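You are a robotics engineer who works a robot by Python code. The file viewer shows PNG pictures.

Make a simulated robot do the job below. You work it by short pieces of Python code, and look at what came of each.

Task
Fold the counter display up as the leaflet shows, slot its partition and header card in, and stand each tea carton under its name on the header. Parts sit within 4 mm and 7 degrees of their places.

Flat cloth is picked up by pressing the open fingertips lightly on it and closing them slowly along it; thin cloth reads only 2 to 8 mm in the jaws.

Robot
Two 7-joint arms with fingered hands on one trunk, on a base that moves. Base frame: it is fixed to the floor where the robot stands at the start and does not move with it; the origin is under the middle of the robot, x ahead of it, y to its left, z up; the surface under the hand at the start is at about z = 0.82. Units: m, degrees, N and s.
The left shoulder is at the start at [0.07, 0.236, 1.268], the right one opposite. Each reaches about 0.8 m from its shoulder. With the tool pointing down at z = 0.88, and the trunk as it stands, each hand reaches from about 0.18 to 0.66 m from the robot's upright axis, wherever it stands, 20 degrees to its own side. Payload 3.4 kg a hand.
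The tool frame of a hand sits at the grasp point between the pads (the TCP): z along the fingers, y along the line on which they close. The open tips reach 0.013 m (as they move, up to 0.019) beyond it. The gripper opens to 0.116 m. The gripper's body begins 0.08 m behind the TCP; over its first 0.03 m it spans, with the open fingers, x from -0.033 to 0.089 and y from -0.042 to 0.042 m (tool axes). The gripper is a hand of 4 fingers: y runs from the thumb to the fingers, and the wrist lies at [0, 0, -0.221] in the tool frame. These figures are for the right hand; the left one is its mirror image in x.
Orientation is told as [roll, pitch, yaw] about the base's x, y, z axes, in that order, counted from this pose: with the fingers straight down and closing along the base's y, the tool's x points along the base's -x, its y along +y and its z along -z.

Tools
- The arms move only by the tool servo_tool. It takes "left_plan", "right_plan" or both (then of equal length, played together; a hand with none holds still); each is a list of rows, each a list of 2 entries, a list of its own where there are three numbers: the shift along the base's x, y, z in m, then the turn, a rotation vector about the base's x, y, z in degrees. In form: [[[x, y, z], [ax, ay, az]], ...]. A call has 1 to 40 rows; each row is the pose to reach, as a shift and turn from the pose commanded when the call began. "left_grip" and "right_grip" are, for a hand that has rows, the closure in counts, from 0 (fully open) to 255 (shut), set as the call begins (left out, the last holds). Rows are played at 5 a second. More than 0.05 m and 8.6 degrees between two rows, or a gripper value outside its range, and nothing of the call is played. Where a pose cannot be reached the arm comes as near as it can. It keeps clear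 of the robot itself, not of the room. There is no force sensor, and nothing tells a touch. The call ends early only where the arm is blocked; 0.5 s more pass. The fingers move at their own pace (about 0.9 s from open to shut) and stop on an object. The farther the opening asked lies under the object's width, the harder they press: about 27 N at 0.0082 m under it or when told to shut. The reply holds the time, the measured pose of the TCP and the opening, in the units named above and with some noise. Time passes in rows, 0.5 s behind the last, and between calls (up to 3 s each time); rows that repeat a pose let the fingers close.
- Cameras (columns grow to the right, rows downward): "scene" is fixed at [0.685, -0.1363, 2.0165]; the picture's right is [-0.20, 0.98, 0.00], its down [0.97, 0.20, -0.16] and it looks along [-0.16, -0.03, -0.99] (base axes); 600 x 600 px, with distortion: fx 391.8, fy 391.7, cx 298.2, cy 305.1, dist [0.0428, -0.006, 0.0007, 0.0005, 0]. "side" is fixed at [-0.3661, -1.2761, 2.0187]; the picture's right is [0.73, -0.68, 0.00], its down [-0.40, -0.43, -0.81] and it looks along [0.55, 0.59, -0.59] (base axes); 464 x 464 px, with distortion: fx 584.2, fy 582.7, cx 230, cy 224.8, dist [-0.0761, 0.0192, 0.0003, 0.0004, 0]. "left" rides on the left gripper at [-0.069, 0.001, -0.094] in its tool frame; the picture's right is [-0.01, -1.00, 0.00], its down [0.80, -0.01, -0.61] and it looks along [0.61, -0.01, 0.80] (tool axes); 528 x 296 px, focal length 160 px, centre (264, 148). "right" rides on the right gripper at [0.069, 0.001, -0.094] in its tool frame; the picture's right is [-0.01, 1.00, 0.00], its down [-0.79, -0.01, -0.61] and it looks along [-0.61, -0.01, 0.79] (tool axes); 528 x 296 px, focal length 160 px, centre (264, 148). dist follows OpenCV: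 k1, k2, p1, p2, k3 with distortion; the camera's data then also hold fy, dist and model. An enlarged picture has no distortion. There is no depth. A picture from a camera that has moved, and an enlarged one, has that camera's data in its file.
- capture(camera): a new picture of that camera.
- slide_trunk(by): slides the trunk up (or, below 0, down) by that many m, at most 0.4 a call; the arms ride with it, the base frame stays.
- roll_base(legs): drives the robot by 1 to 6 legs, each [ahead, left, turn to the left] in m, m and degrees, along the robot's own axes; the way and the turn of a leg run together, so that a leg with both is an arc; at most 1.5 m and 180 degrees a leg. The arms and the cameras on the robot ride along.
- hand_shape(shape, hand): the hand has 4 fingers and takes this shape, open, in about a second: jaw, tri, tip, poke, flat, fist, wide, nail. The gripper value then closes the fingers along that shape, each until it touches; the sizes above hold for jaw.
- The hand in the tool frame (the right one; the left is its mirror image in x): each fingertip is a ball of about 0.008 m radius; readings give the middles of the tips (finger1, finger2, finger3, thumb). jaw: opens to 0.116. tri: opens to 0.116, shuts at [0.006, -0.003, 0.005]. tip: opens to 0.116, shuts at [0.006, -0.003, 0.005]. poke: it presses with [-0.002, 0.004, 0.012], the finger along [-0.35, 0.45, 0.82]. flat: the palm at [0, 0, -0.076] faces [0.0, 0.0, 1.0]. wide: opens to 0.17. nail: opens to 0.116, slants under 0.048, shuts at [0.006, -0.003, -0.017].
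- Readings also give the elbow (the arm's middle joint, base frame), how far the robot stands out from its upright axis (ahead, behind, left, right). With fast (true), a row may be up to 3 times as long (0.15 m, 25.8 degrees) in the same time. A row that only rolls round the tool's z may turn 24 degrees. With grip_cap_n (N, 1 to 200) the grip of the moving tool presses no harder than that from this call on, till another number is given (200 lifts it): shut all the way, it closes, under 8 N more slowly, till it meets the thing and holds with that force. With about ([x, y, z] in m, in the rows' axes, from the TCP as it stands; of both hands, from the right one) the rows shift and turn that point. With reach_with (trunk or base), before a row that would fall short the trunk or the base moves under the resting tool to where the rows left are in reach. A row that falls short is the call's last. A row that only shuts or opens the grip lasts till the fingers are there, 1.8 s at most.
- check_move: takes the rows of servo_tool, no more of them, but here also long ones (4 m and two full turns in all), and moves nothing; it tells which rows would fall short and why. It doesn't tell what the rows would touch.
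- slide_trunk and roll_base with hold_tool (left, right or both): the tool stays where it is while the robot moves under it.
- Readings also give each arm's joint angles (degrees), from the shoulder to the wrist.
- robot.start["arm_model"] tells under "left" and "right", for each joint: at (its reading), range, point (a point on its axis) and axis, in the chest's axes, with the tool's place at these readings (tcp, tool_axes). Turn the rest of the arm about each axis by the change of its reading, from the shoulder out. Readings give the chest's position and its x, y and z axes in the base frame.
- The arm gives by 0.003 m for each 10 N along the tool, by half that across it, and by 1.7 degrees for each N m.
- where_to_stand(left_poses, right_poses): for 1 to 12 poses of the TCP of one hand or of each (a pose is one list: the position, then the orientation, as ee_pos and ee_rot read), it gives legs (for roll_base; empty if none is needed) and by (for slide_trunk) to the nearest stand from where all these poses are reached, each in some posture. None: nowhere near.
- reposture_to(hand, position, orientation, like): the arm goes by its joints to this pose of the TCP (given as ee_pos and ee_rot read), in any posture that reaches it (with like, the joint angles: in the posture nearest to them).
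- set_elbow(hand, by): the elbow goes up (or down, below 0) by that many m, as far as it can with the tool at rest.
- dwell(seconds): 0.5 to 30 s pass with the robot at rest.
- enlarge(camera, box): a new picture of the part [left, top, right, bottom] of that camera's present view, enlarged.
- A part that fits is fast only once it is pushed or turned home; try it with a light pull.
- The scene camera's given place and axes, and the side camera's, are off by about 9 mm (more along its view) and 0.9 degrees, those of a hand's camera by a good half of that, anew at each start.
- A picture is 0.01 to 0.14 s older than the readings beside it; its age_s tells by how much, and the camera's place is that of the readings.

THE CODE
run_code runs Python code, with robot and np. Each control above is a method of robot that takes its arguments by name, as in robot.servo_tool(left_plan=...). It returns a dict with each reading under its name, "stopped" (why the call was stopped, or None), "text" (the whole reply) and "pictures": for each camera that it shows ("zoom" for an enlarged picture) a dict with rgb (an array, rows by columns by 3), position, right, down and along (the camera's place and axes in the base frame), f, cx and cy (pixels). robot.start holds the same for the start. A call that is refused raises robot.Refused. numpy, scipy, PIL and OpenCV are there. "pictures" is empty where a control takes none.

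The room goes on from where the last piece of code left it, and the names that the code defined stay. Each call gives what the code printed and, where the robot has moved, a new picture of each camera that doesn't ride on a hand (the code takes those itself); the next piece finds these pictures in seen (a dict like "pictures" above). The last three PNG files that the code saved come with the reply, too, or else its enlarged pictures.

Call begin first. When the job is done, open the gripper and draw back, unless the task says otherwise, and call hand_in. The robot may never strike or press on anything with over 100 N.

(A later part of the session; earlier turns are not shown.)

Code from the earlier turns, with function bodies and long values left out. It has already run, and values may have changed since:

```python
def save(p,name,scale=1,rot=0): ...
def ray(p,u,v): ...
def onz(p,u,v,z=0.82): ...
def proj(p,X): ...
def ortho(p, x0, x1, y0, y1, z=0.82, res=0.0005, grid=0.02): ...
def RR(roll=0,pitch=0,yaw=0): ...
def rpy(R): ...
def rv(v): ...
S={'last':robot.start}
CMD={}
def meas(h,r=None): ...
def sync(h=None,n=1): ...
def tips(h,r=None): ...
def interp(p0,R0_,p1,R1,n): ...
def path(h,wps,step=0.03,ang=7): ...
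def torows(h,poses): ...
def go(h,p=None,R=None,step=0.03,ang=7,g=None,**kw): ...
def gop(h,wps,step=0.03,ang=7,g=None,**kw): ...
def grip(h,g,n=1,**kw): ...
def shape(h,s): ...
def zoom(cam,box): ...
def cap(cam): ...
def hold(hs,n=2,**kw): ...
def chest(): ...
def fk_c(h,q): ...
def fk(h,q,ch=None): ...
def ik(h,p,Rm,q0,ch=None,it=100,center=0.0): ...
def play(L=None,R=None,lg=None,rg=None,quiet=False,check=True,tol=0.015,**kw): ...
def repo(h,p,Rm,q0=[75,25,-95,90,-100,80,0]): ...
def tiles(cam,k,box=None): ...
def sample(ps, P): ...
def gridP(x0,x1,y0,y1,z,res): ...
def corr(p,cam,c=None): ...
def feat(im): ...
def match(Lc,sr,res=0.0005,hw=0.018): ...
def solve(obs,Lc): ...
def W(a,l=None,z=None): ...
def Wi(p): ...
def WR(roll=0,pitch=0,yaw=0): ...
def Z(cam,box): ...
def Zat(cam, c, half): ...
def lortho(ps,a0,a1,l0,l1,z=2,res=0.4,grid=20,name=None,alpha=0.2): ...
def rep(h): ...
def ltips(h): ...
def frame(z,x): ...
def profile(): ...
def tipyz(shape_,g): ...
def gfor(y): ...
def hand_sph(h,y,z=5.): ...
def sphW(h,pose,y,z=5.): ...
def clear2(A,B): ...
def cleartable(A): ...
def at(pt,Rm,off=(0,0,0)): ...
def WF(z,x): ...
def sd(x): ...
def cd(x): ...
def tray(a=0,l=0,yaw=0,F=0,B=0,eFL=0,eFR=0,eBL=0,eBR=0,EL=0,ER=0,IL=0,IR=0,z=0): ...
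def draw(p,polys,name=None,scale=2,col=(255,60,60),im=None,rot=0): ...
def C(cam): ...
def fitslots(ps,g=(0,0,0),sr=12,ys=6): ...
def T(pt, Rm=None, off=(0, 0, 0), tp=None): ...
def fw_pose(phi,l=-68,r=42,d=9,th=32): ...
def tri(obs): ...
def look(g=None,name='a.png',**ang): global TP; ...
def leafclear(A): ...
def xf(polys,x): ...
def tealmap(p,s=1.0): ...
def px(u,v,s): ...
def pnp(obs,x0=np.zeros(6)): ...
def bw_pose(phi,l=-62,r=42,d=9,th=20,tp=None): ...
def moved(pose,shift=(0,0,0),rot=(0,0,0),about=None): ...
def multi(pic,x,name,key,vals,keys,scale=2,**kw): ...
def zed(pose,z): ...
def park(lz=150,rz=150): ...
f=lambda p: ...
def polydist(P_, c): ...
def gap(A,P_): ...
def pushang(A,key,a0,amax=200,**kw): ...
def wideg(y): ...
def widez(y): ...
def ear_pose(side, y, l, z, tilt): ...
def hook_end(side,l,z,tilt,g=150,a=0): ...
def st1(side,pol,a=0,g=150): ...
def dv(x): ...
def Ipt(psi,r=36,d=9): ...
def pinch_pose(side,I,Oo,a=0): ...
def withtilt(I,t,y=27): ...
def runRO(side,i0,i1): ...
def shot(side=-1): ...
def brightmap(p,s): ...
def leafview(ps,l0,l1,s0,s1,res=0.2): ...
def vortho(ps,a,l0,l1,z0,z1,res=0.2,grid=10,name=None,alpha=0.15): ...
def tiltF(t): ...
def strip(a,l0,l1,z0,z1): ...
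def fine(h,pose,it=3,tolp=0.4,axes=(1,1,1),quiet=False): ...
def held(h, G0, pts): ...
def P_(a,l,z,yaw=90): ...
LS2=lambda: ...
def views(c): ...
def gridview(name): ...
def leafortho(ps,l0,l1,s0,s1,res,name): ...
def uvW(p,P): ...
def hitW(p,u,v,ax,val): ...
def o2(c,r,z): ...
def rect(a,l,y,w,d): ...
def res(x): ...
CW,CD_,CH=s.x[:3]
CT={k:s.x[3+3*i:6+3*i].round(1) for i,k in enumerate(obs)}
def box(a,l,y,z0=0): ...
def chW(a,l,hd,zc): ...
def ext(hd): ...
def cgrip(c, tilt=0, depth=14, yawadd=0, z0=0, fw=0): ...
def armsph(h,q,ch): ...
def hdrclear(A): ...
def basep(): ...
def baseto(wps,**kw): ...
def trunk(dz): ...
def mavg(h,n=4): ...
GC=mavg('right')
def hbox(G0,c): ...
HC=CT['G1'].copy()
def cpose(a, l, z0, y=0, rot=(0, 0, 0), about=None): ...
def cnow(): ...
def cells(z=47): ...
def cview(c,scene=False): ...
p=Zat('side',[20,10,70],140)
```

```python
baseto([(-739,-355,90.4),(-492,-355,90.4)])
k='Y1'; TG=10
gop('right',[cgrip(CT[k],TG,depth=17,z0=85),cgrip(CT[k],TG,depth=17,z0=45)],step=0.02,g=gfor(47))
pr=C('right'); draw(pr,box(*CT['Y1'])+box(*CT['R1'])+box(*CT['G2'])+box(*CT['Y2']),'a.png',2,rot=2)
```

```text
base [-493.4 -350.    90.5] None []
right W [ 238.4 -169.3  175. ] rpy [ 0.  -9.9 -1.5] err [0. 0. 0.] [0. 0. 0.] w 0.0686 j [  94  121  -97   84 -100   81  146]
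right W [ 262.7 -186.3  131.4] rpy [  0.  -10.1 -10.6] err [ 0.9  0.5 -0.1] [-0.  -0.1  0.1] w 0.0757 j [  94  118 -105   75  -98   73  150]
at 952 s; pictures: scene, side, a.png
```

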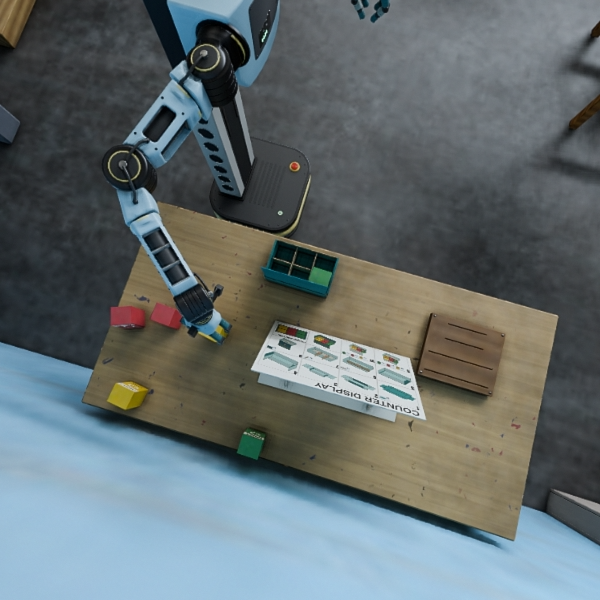

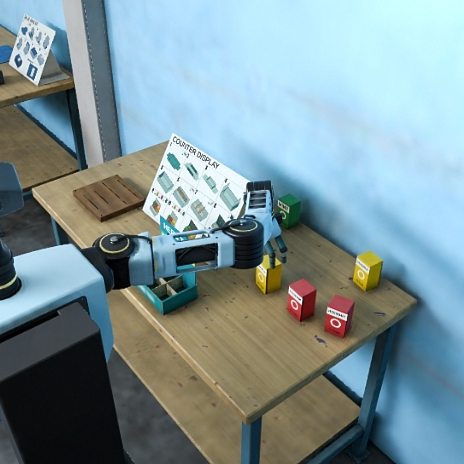

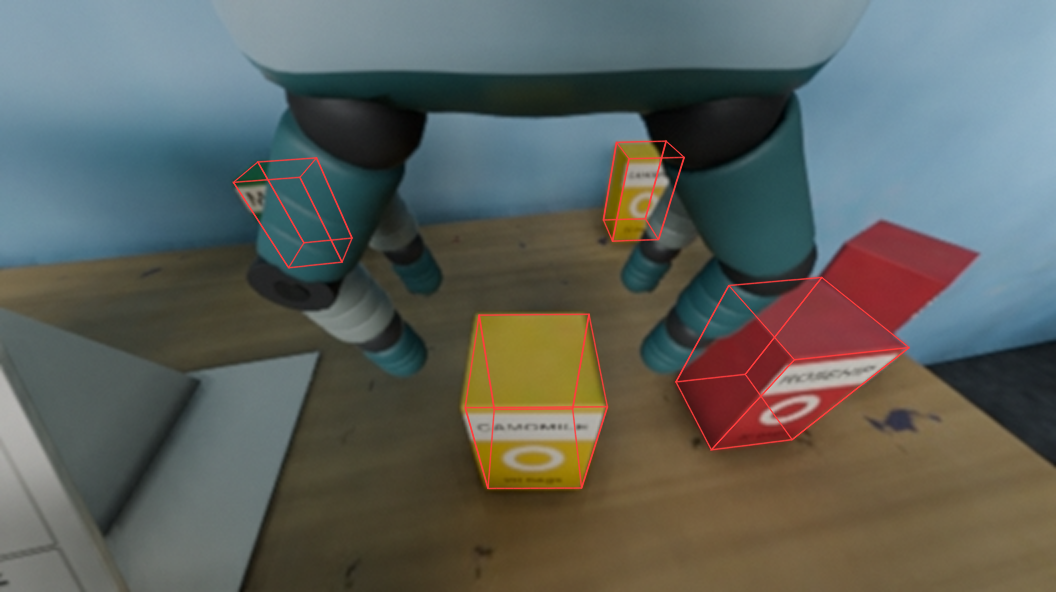

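```python
def present(k):
    pr=C('right'); a,l,y=CT[k]; ok=True
    for d in [(-18,-20),(-18,20),(18,-20),(18,20)]:
        P=[a+d[0]*cd(y)-d[1]*sd(y),l+d[0]*sd(y)+d[1]*cd(y),CH]; u,v=np.round(proj(pr,W(np.array(P)))[0]).astype(int)
        c=np.asarray(pr['rgb'])[v-1:v+2,u-1:u+2].reshape(-1,3).mean(0)
        t={'Y':c[2]<0.4*c[0] and c[1]>0.6*c[0],'R':c[0]>1.6*c[1],'G':c[1]>1.6*c[0]}[k[0]]; ok&=bool(t)
    if not ok: save(pr,'a.png',2,rot=180); raise RuntimeError('carton not there')
def pick(k,tilt,depth,fw=0,cap=12):
    global GC,HC
    g=cgrip(CT[k],tilt,depth=depth,fw=fw)
    gop('right',[g],step=0.009); fine('right',g,it=1,tolp=1.2); present(k)
    grip('right',gfor(39.5),n=2,quiet=True,grip_cap_n=cap)
    grip('right',255,n=5,grip_cap_n=cap)
    GC=mavg('right',2); HC=np.array(CT[k],float)
    assert 0.048<S['last']['right_grip_width']<0.058
    gop('right',[moved(CMD['right'],(0,0,15))],step=0.005)
    gop('right',[moved(CMD['right'],(0,0,45))],step=0.015)
    HB=cnow(); print(S['last']['right_fingertips'])
    pr=Zat('right',HB[0].mean(0)+[0,0,60],130); draw(pr,HB,'b.png',2,rot=2)
    p=Zat('side',HB[0].mean(0)+[0,0,50],100); draw(p,HB,'c.png',2)
pick('Y1',10,17)
```

```text
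right W [ 261.5 -185.9   87.6] rpy [  0.1 -10.1 -10.6] err [-0.4  0.9  1.1] [ 0.1 -0.1  0.1] w 0.0757 j [  97  116 -115   72  -96   66  151]
fine right [ 261.1 -186.3   87.5] res [-0.7  0.4  1. ] [ 0.06 -0.21  0.12]
right W [ 261.1 -186.3   87.4] rpy [  0.  -10.1 -10.6] err [-0.7  0.4  0.9] [-0.  -0.1  0.1] w 0.0511 j [  97  116 -115   72  -96   66  151]
right W [ 262.4 -186.5  101.8] rpy [  0.1 -10.1 -10.6] err [0.5 0.2 0.3] [ 0.1 -0.1  0.1] w 0.0511 j [  95  117 -111   73  -97   68  151]
right W [ 261.2 -186.6  147.8] rpy [  0.1 -10.1 -10.6] err [-0.7  0.1  1.3] [ 0.1 -0.1  0.1] w 0.0511 j [  96  119 -104   76 -100   76  150]
carton bottom [ 262.8 -187.1   60.4] top [ 262.7 -187.2  158.9] yaw -10.68
[[0.0188, 0.0342, 0.0049], [-0.0191, 0.0334, 0.0047], [-0.0194, -0.033, 0.0049], [0.0191, -0.033, 0.0053]]
at 960 s; pictures: scene, side, b.png, c.png
```

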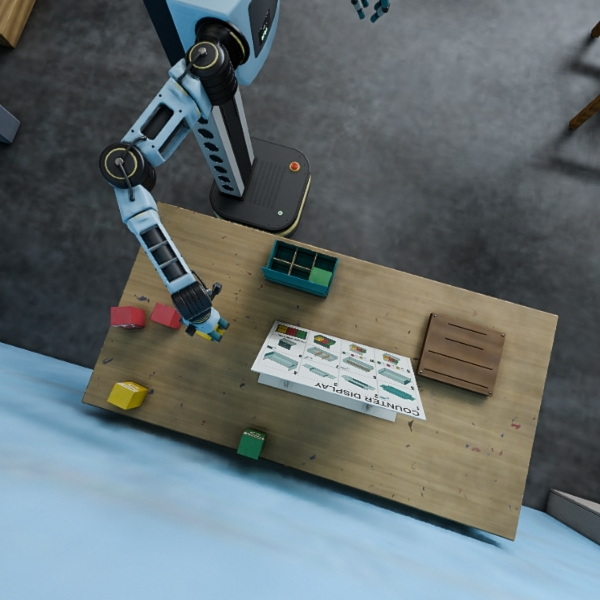

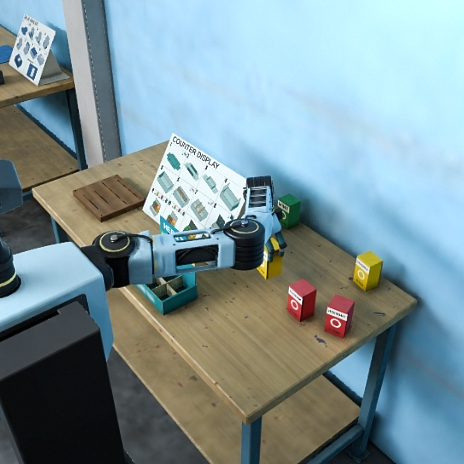

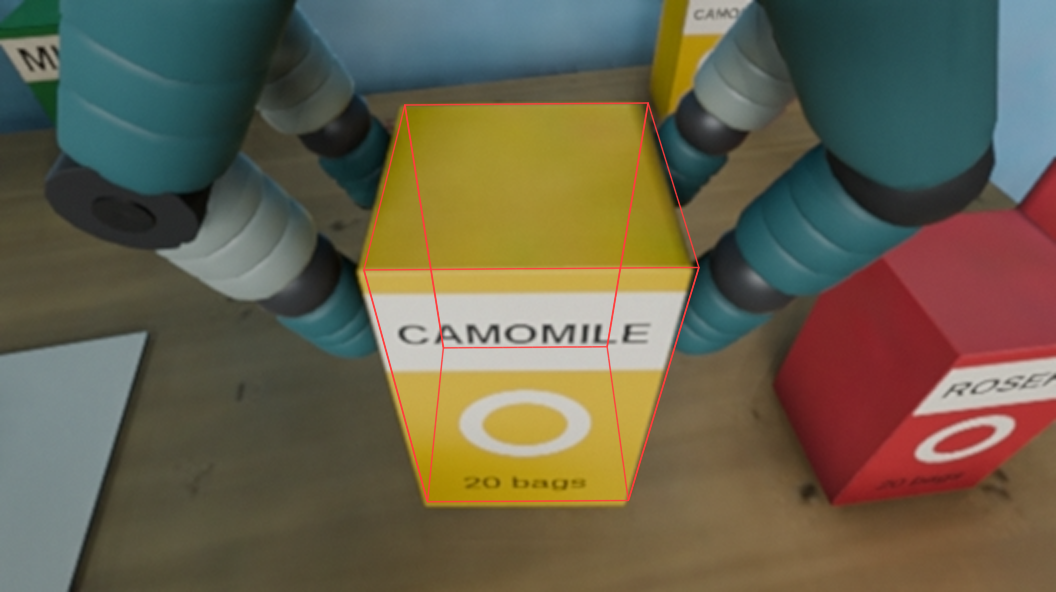

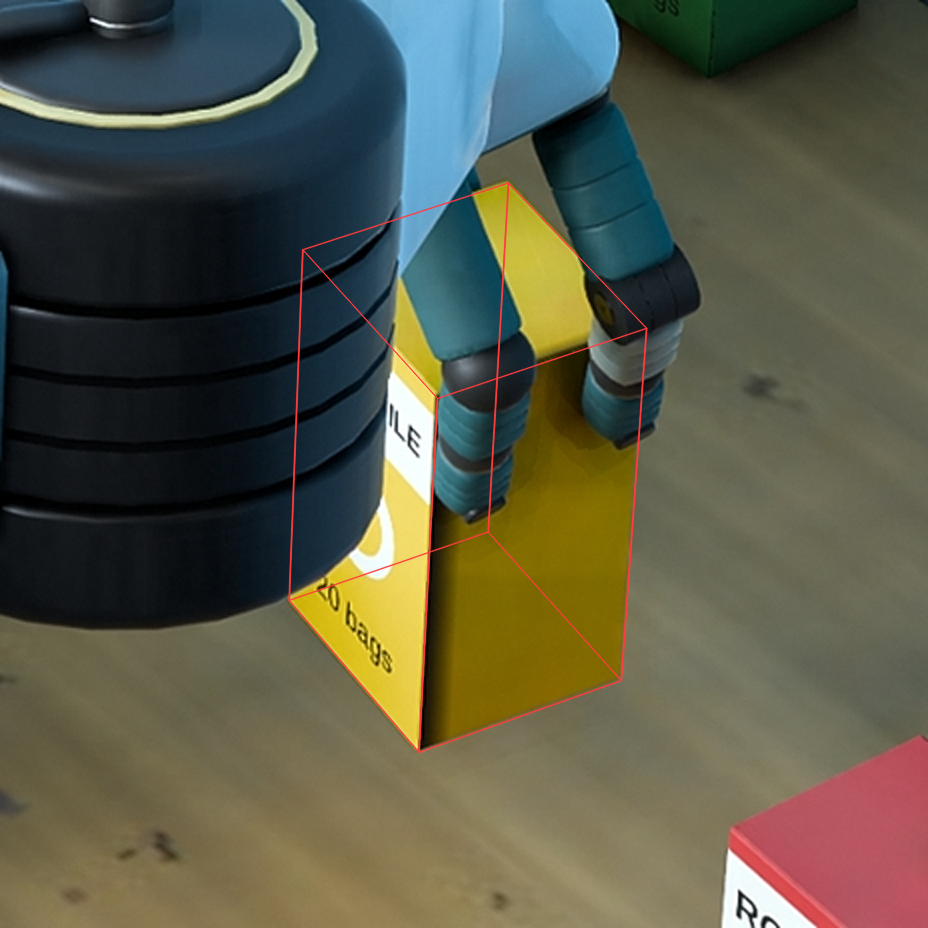

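```python
HC=np.array([261.9,-186.1,-10.7])
gop('right',[cpose(262,-187,110,-1)],step=0.015)
baseto([(-750,-350,90.5),(-750,-225,90.5)])
gop('right',[cpose(15,-60.5,95,-1),cpose(31,-60.5,72,-1)],step=0.015)
gop('right',[cpose(33.2,-60.2,62,-1),cpose(33.2,-60.2,57,-1)],step=0.004)
cview([6,-60,50])
```

```text
right W [ 260.9 -187.3  199. ] rpy [  0.  -10.   -0.9] err [-0.3  0.   1.6] [0.  0.1 0. ] w 0.0511 j [ 93 121 -93  78 -99  82 139]
base [-748.1 -221.2   89.9] None []
right W [  3.5 -64.5 197.7] rpy [ -0.  -10.1  -0.9] err [0. 0. 0.] [0. 0. 0.] w 0.0516 j [ 93 121 -93  78 -99  82 139]
right W [ 29.8 -60.8 160.1] rpy [  0.  -10.   -0.9] err [-0.5  0.1  0.7] [0.  0.1 0. ] w 0.0516 j [  94  115 -101   67  -96   75  134]
right W [ 32.4 -60.7 146. ] rpy [ -0.  -10.1  -0.9] err [-0.1 -0.2  1.6] [-0. -0.  0.] w 0.0516 j [  95  114 -104   65  -94   72  134]
carton bottom [ 33.1 -60.4  58.6] top [ 33.1 -60.4 157.1] yaw -1.0
at 968 s; pictures: scene, side, b.png, c.png
```

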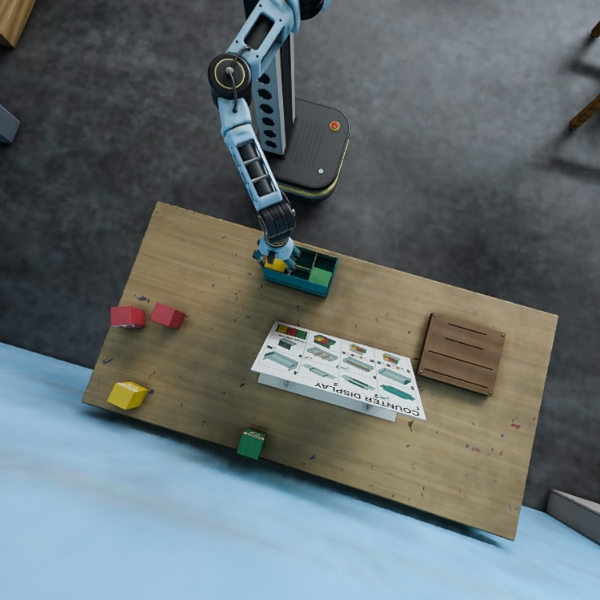

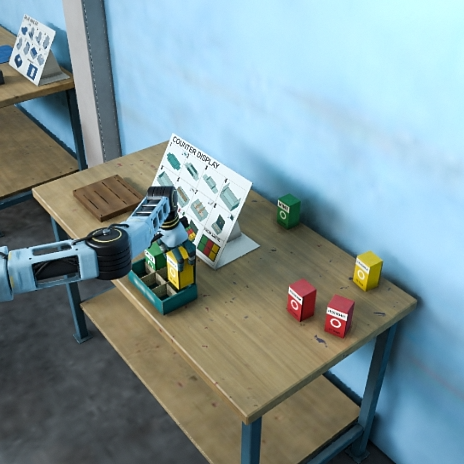

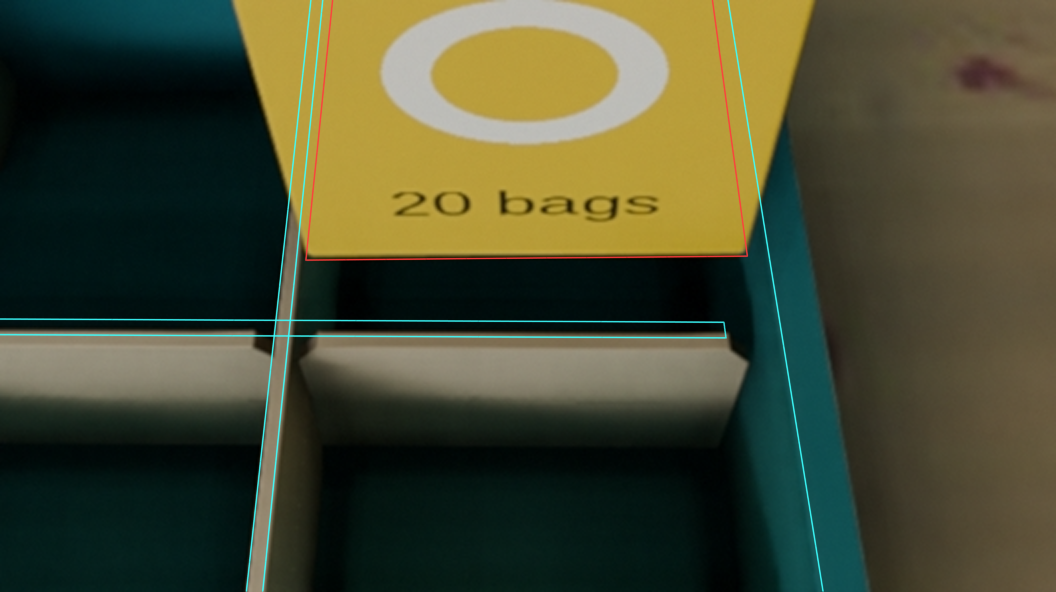

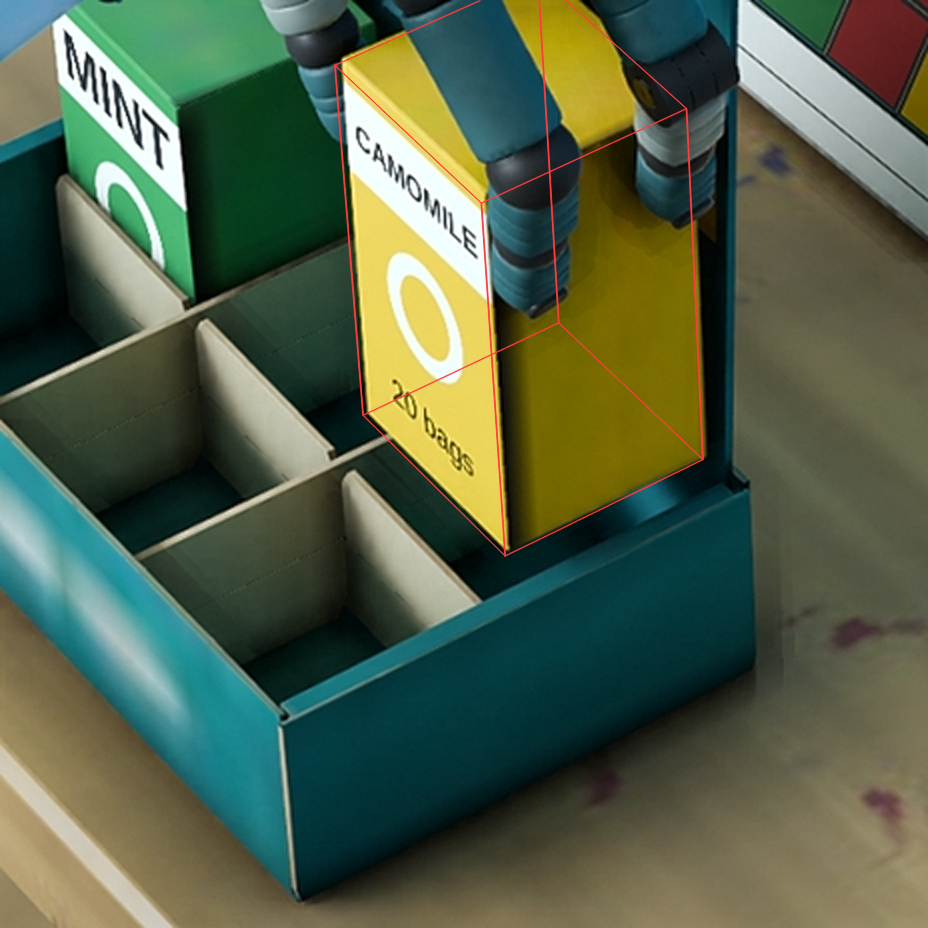

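```python
def lower(a,l,y,zs):
    for z in zs:
        z0=Wi(CMD['right'][0])[2]; P=cpose(a,l,z,y)
        gop('right',[P]*(2 if z<5 else 1),step=0.0025 if z>35 or z<5 else 0.004)
        e=(meas('right')[0]-CMD['right'][0])[2]*1000
        if e>3.0 and z>3: cview([a-26,l,50]); raise RuntimeError('held up at %s'%z)
lower(32.4,-60.2,-1,[50,44,38,22])
lower(31.8,-60.2,-1,[8,4,2.2,1.0])
cview([6,-60,50])
```

```text
right W [ 31.7 -60.6 137.3] rpy [ -0.  -10.1  -0.9] err [-0.  -0.1 -0.1] [-0. -0.  0.] w 0.0516 j [  95  114 -106   65  -94   71  134]
right W [ 32.8 -59.4 131.4] rpy [ -0.  -10.1  -0.9] err [ 1.1  1.1 -0. ] [-0. -0.  0.] w 0.0516 j [  95  113 -108   64  -93   70  134]
right W [ 31.9 -60.9 126.1] rpy [ -0.  -10.1  -0.9] err [ 0.2 -0.3  0.7] [-0. -0.  0.] w 0.0516 j [  95  113 -109   64  -92   69  134]
right W [ 33.3 -59.6 110.8] rpy [ -0.  -10.1  -0.9] err [1.6 0.9 1.4] [-0. -0.  0.] w 0.0516 j [  99  112 -114   63  -93   67  134]
right W [ 30.8 -59.6  96.1] rpy [ -0.  -10.1  -0.9] err [-0.3  1.   0.7] [-0. -0.  0.] w 0.0516 j [  99  112 -117   62  -91   64  134]
right W [ 31.4 -60.3  92.8] rpy [ -0.  -10.1  -0.9] err [0.4 0.2 1.4] [-0. -0.  0.] w 0.0516 j [ 100  111 -119   61  -90   64  134]
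right W [ 30.7 -59.8  90.4] rpy [ -0.  -10.1  -0.9] err [-0.4  0.7  0.8] [-0. -0.  0.] w 0.0516 j [ 100  111 -119   61  -90   63  134]
right W [ 30.6 -59.3  90.1] rpy [ -0.  -10.1  -0.9] err [-0.4  1.2  1.7] [-0. -0.  0.] w 0.0516 j [ 100  111 -119   61  -90   63  134]
carton bottom [ 31.4 -59.    2.7] top [ 31.4 -59.  101.2] yaw -1.0
at 975 s; pictures: scene, side, b.png, c.png
```

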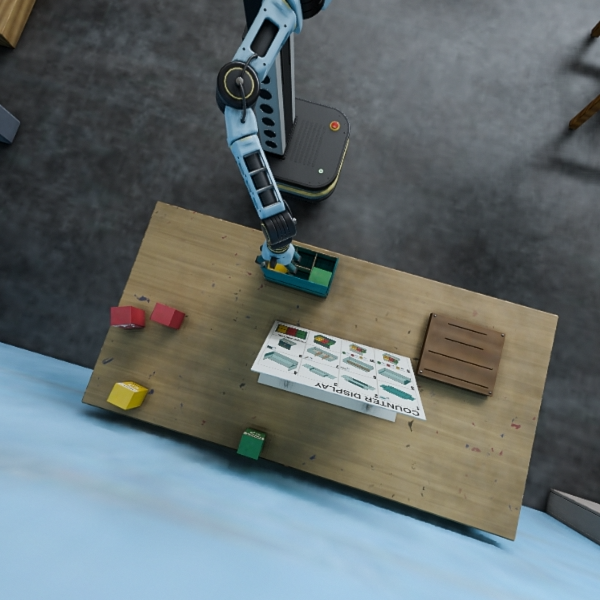

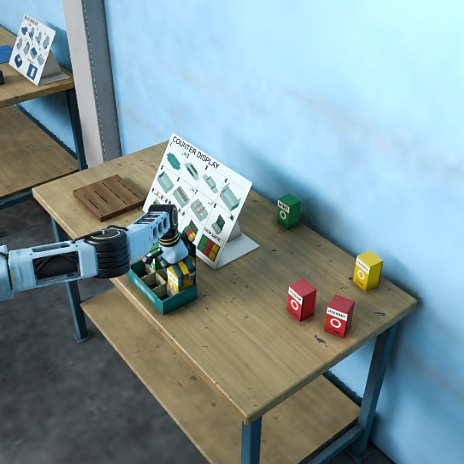

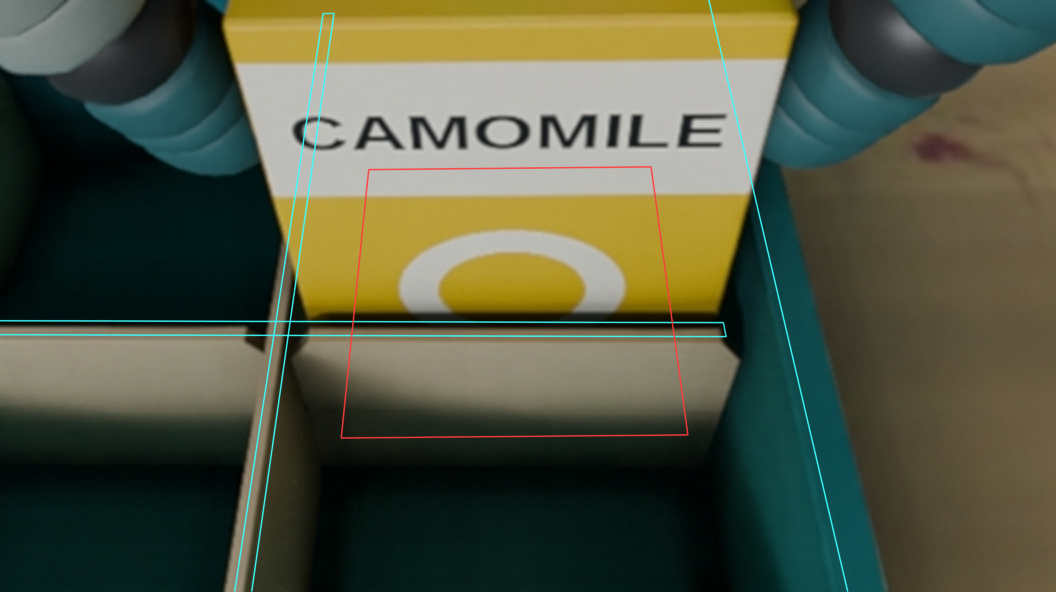

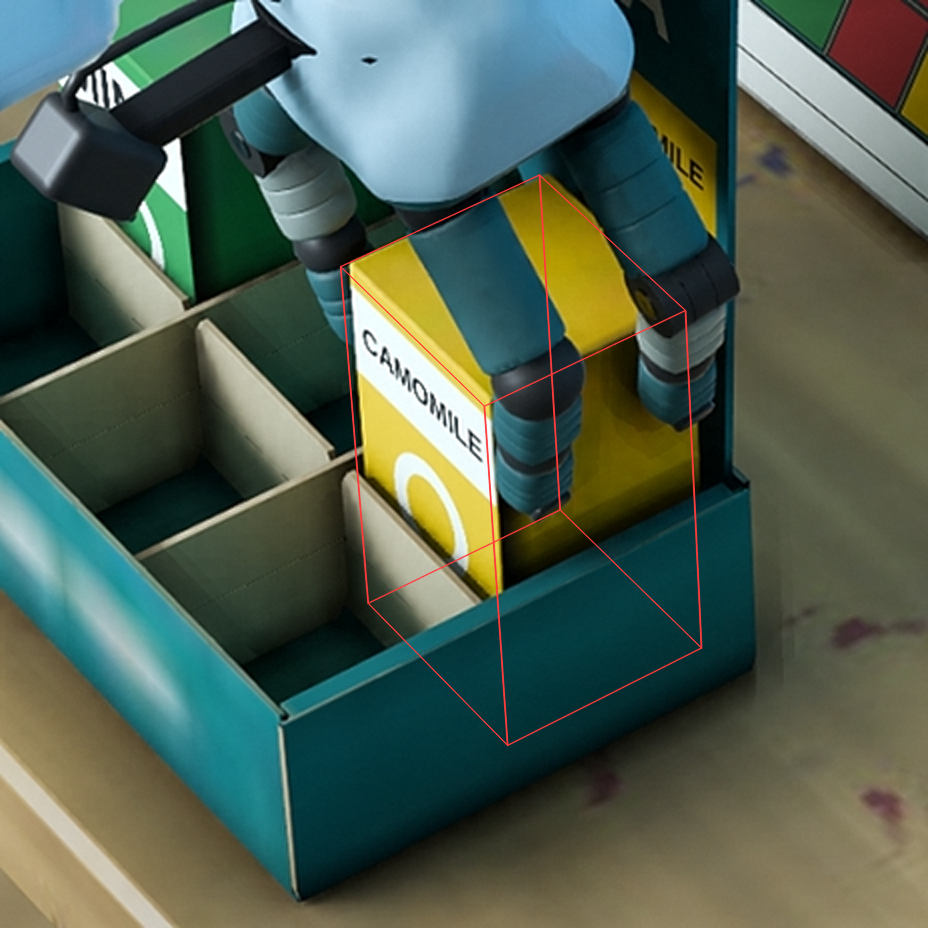

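```python
grip('right',gfor(43),n=4)
gop('right',[moved(CMD['right'],(-5,0,40))],step=0.01)
gop('right',[moved(CMD['right'],(-30,0,50))],step=0.02)
baseto([(-748,-490,90),(-490,-490,90)])
k='R1'
gop('right',[cgrip(CT[k],3,depth=6,z0=80),cgrip(CT[k],3,depth=6,z0=35)],step=0.02,g=gfor(46))
pr=C('right'); draw(pr,box(*CT['R2'])+box(*CT['R1'])+box(*CT['G2'])+box(*CT['Y2']),'b.png',2,rot=2)
gridview('a.png')
```

```text
right W [ 30.9 -59.6  90. ] rpy [ -0.  -10.1  -0.9] err [-0.2  1.   1.6] [-0. -0.  0.] w 0.0697 j [ 100  111 -120   61  -90   63  134]
right W [ 26.2 -59.7 129.2] rpy [ -0.  -10.1  -0.9] err [0.1 0.8 0.8] [-0. -0.  0.] w 0.0697 j [  95  114 -108   67  -94   70  136]
right W [ -3.1 -60.3 177.5] rpy [  0.  -10.2  -0.9] err [ 0.8  0.2 -0.9] [-0.  -0.1  0. ] w 0.0697 j [ 90 121 -95  80 -97  78 141]
base [-490.6 -492.7   89.9] None []
right W [ 254.4 -331.8  178.3] rpy [ -0.1 -10.   -1. ] err [0. 0. 0.] [0. 0. 0.] w 0.0697 j [ 90 121 -95  80 -97  78 141]
right W [ 261.8 -328.4  133.1] rpy [ 0.  -2.9 -4.5] err [1.1 2.3 0.6] [ 0.   0.1 -0.2] w 0.0754 j [  91  114 -104   66  -87   75  137]
at 986 s; pictures: scene, side, b.png, a.png
```

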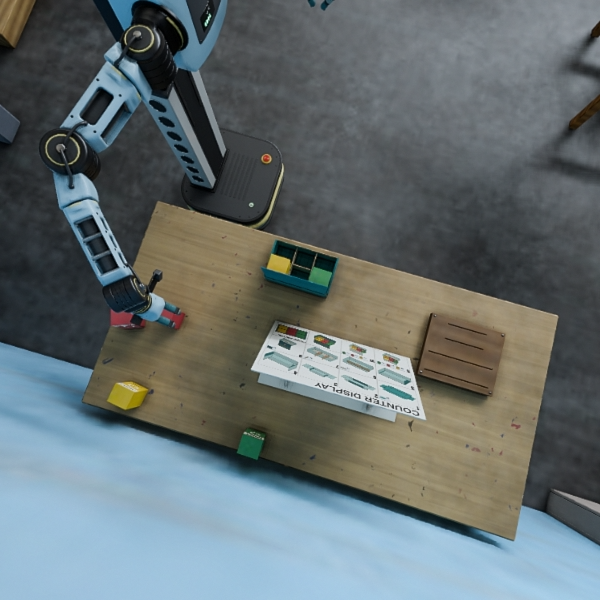

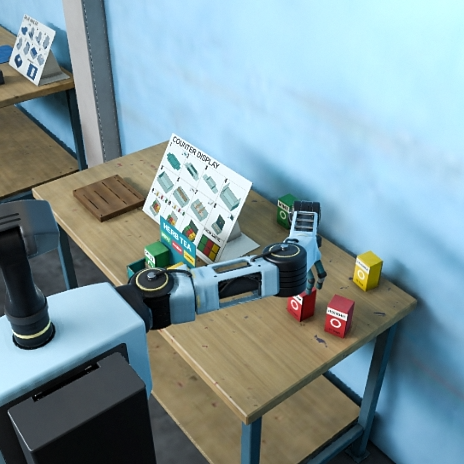

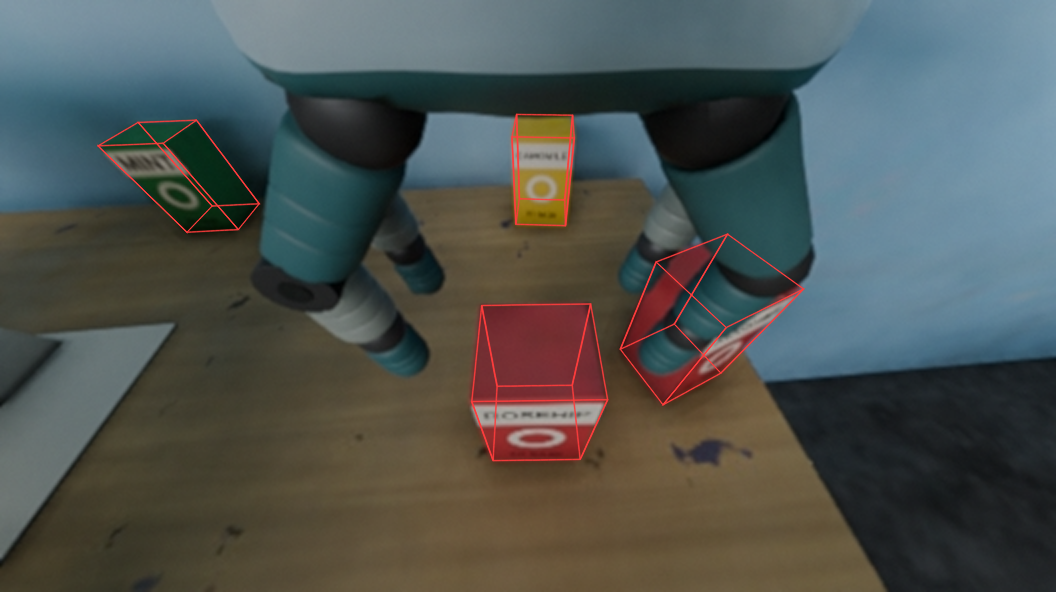

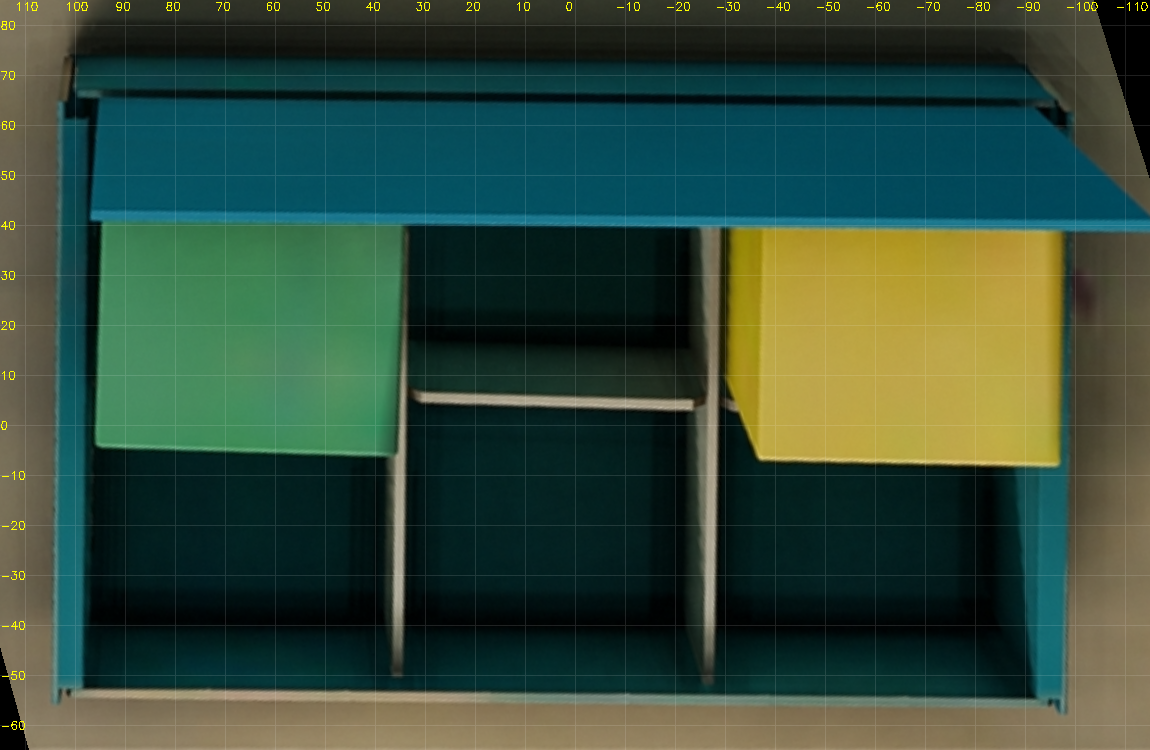

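```python
pick('R1',3,6,fw=0.5,cap=10)
print('tip depth',CH-(Wi(GC[0])[2]-5))
```

```text
right W [ 260.  -328.2   98.7] rpy [ 0.  -2.9 -4.5] err [-0.3  2.4  1.2] [ 0.   0.1 -0.2] w 0.0754 j [  96  112 -114   63  -85   70  136]
fine right [ 260.9 -330.4   96.1] res [ 0.6  0.2 -1.4] [ 0.01  0.1  -0.2 ]
right W [ 260.9 -330.4   96. ] rpy [ 0.  -2.9 -4.5] err [ 0.2  1.8 -0.5] [ 0.   0.2 -0.3] w 0.0517 j [  96  112 -114   63  -85   70  136]
right W [ 262.2 -330.7  111.1] rpy [ 0.  -2.9 -4.5] err [ 1.6  1.6 -0.4] [ 0.   0.2 -0.3] w 0.0517 j [  94  113 -110   64  -86   72  136]
right W [ 260.6 -329.8  156.5] rpy [-0.  -2.9 -4.6] err [-0.   2.4 -0. ] [ 0.   0.2 -0.4] w 0.0516 j [  91  115 -100   67  -89   79  137]
carton bottom [ 260.6 -330.1   60.5] top [ 260.6 -330.1  159. ] yaw -4.4
[[0.0189, 0.0344, 0.005], [-0.0193, 0.0339, 0.0051], [-0.0188, -0.0337, 0.0052], [0.0193, -0.0327, 0.0045]]
tip depth 7.539435555699541
at 994 s; pictures: scene, side, b.png, c.png
```

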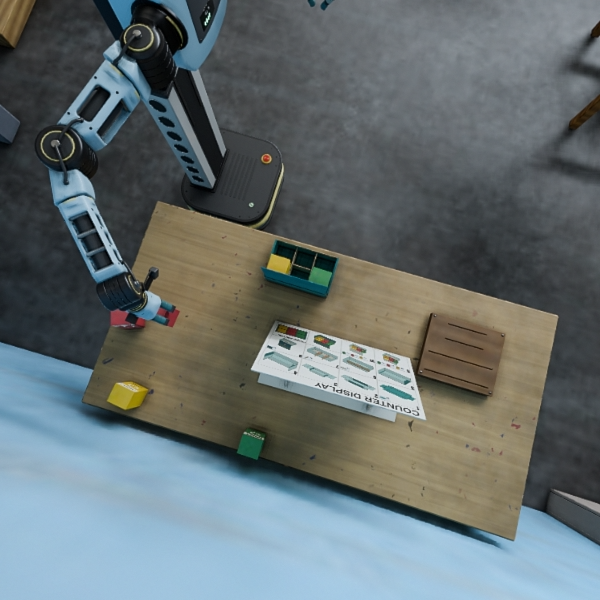

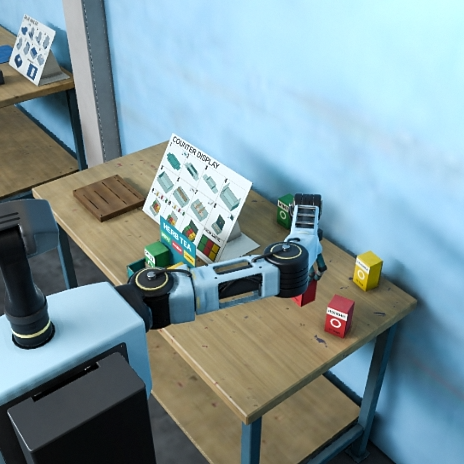

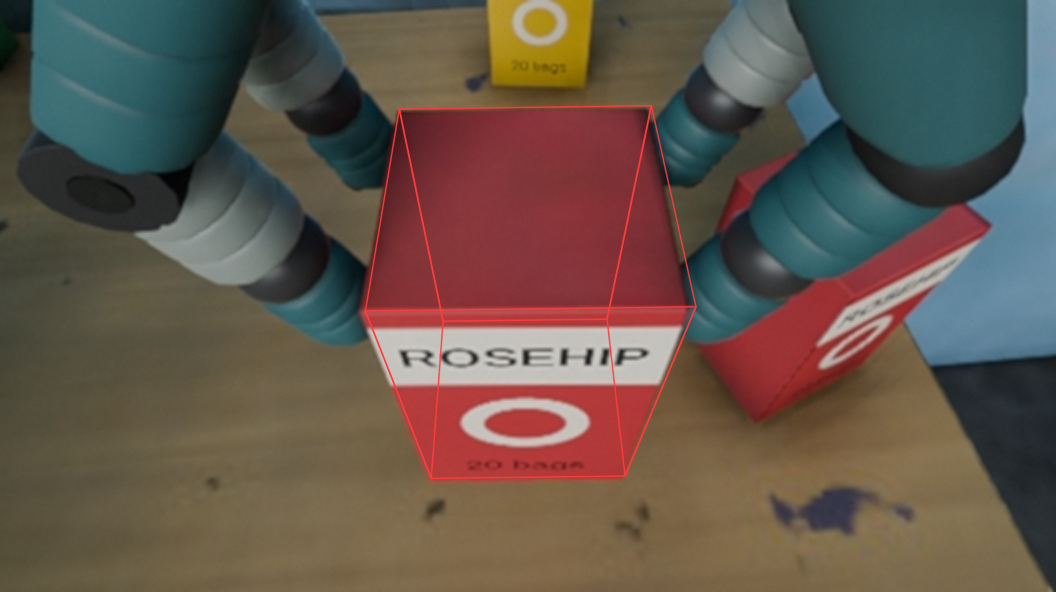

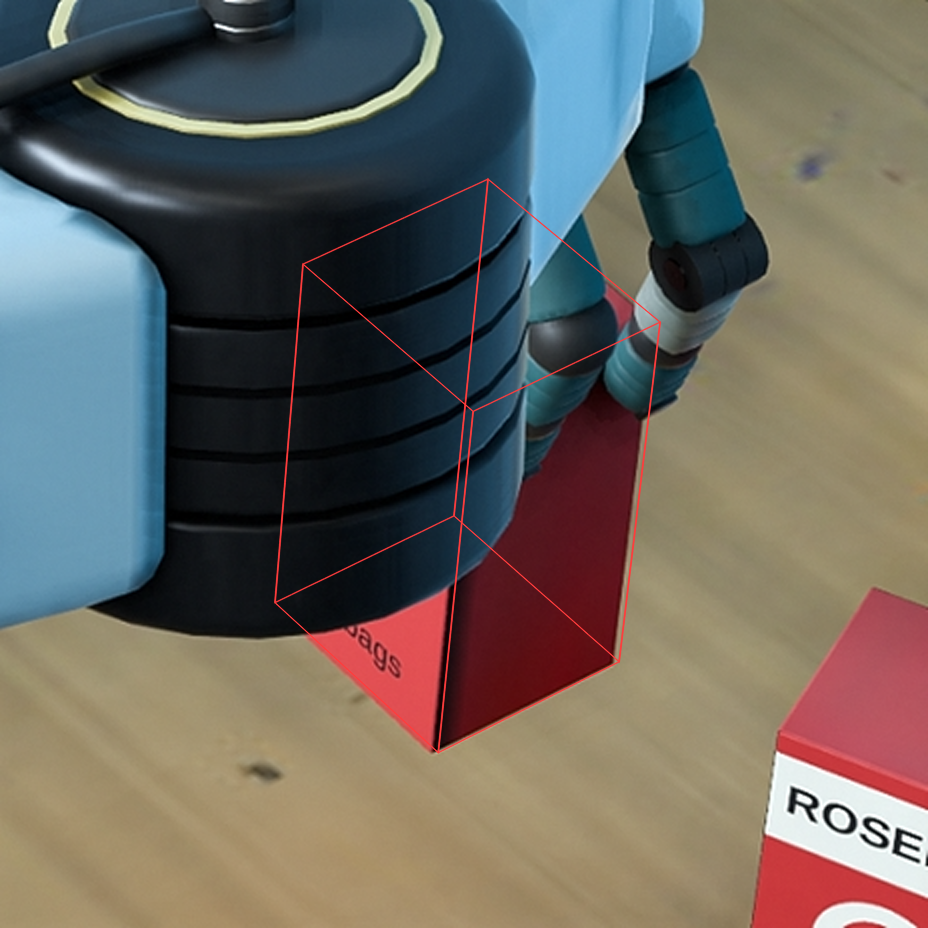

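```python
HC=np.array([260.6,-330.1,-4.3])
gop('right',[cpose(260,-331,122,-1)],step=0.015)
baseto([(-750,-490,90),(-750,-160,90)])
gop('right',[cpose(15,3.2,120,-1),cpose(32,3.2,108,-1)],step=0.012)
gop('right',[cpose(33.2,3.0,62,-1)],step=0.008)
gop('right',[cpose(33.2,3.0,51.5,-1)],step=0.003)
cview([7,3,50])
```

```text
right W [ 259.9 -329.1  218.1] rpy [ 0.  -2.8 -1.3] err [-0.5  2.2  0.1] [ 0.   0.1 -0.1] w 0.0516 j [ 89 115 -88  68 -92  90 134]
base [-750.2 -161.5   90.2] None []
right W [  3.6   6.3 218.7] rpy [ 0.  -2.9 -1. ] err [0. 0. 0.] [0. 0. 0.] w 0.0517 j [ 89 116 -88  68 -92  90 134]
right W [ 32.1   3.2 202. ] rpy [ 0.  -2.8 -1. ] err [-0.3  0.2 -2. ] [0.  0.1 0.2] w 0.0517 j [ 89 110 -90  55 -90  87 127]
right W [ 32.2   0.8 157.7] rpy [ 0.  -2.9 -1. ] err [-1.4 -1.9 -0.3] [-0.   0.   0.2] w 0.0516 j [  89  108 -101   53  -85   79  126]
right W [ 33.8   1.4 145.9] rpy [ 0.  -2.8 -1. ] err [ 0.2 -1.3 -1.6] [0.  0.1 0.2] w 0.0516 j [  90  107 -104   52  -83   77  126]
carton bottom [33.3  1.7 49.9] top [ 33.4   1.7 148.4] yaw -0.8
at 1005 s; pictures: scene, side, b.png, c.png
```

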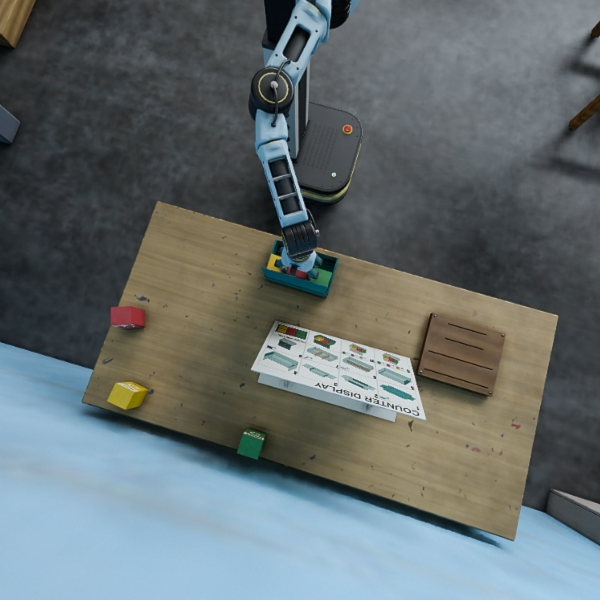

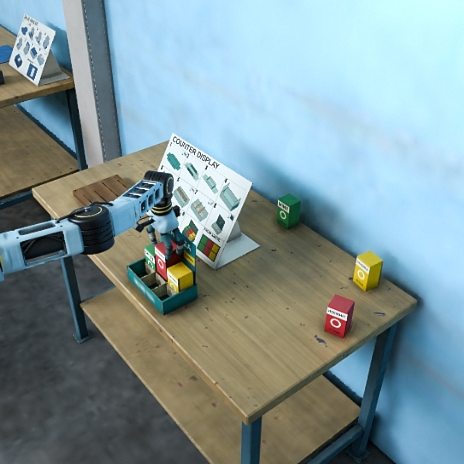

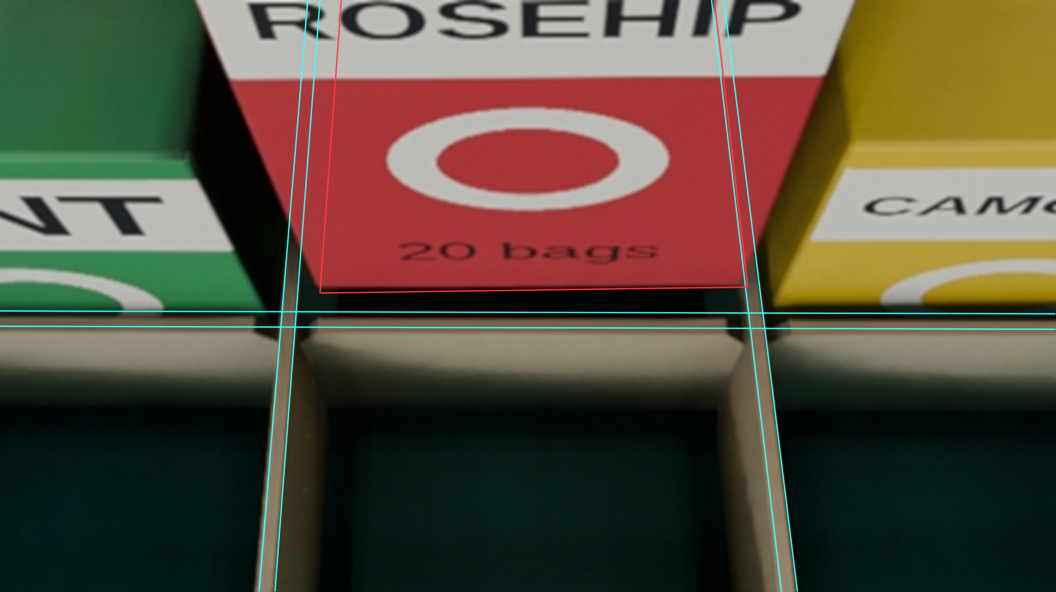

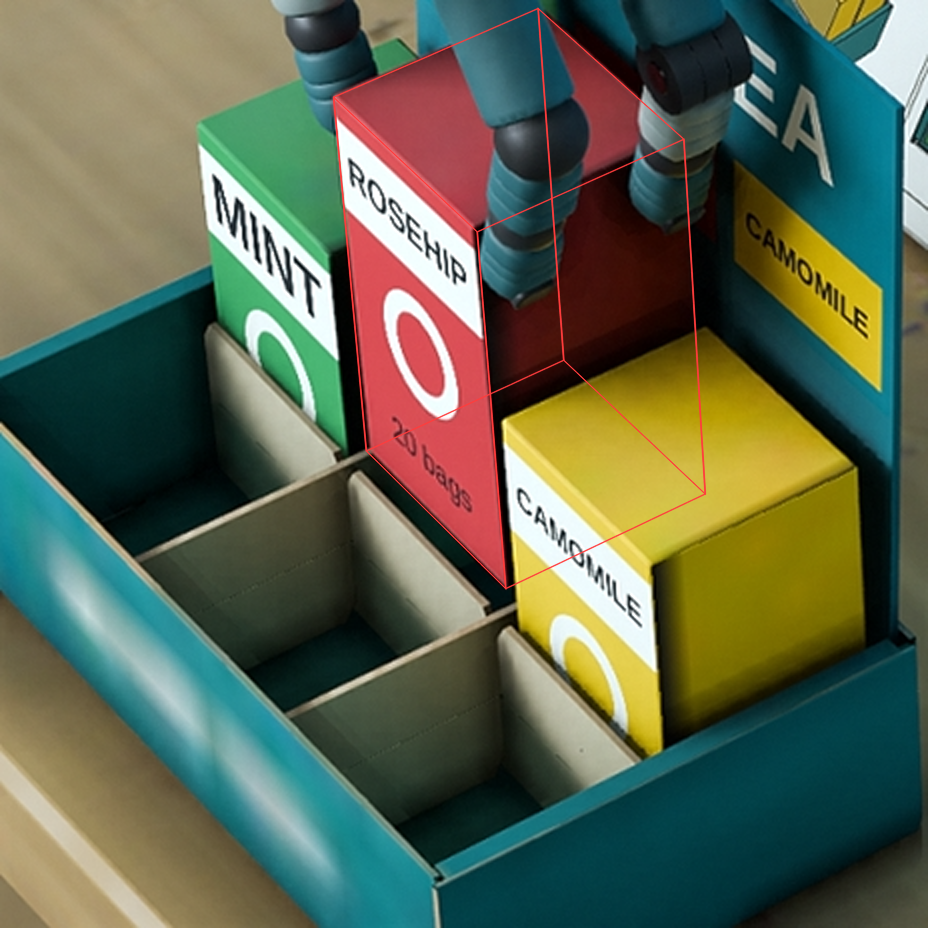

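```python
gop('right',[cpose(32.8,4.6,52.5,-1),cpose(32.8,4.6,50,-1)],step=0.001)
cview([7,3,50])
```

```text
right W [ 33.5   4.6 144.2] rpy [ 0.  -2.8 -1.2] err [ 0.3  0.3 -1.8] [0.  0.1 0. ] w 0.0517 j [  90  107 -104   52  -83   76  126]
carton bottom [32.9  4.9 48.2] top [ 33.1   4.9 146.7] yaw -1.0
at 1007 s; pictures: scene, side, b.png, c.png
```

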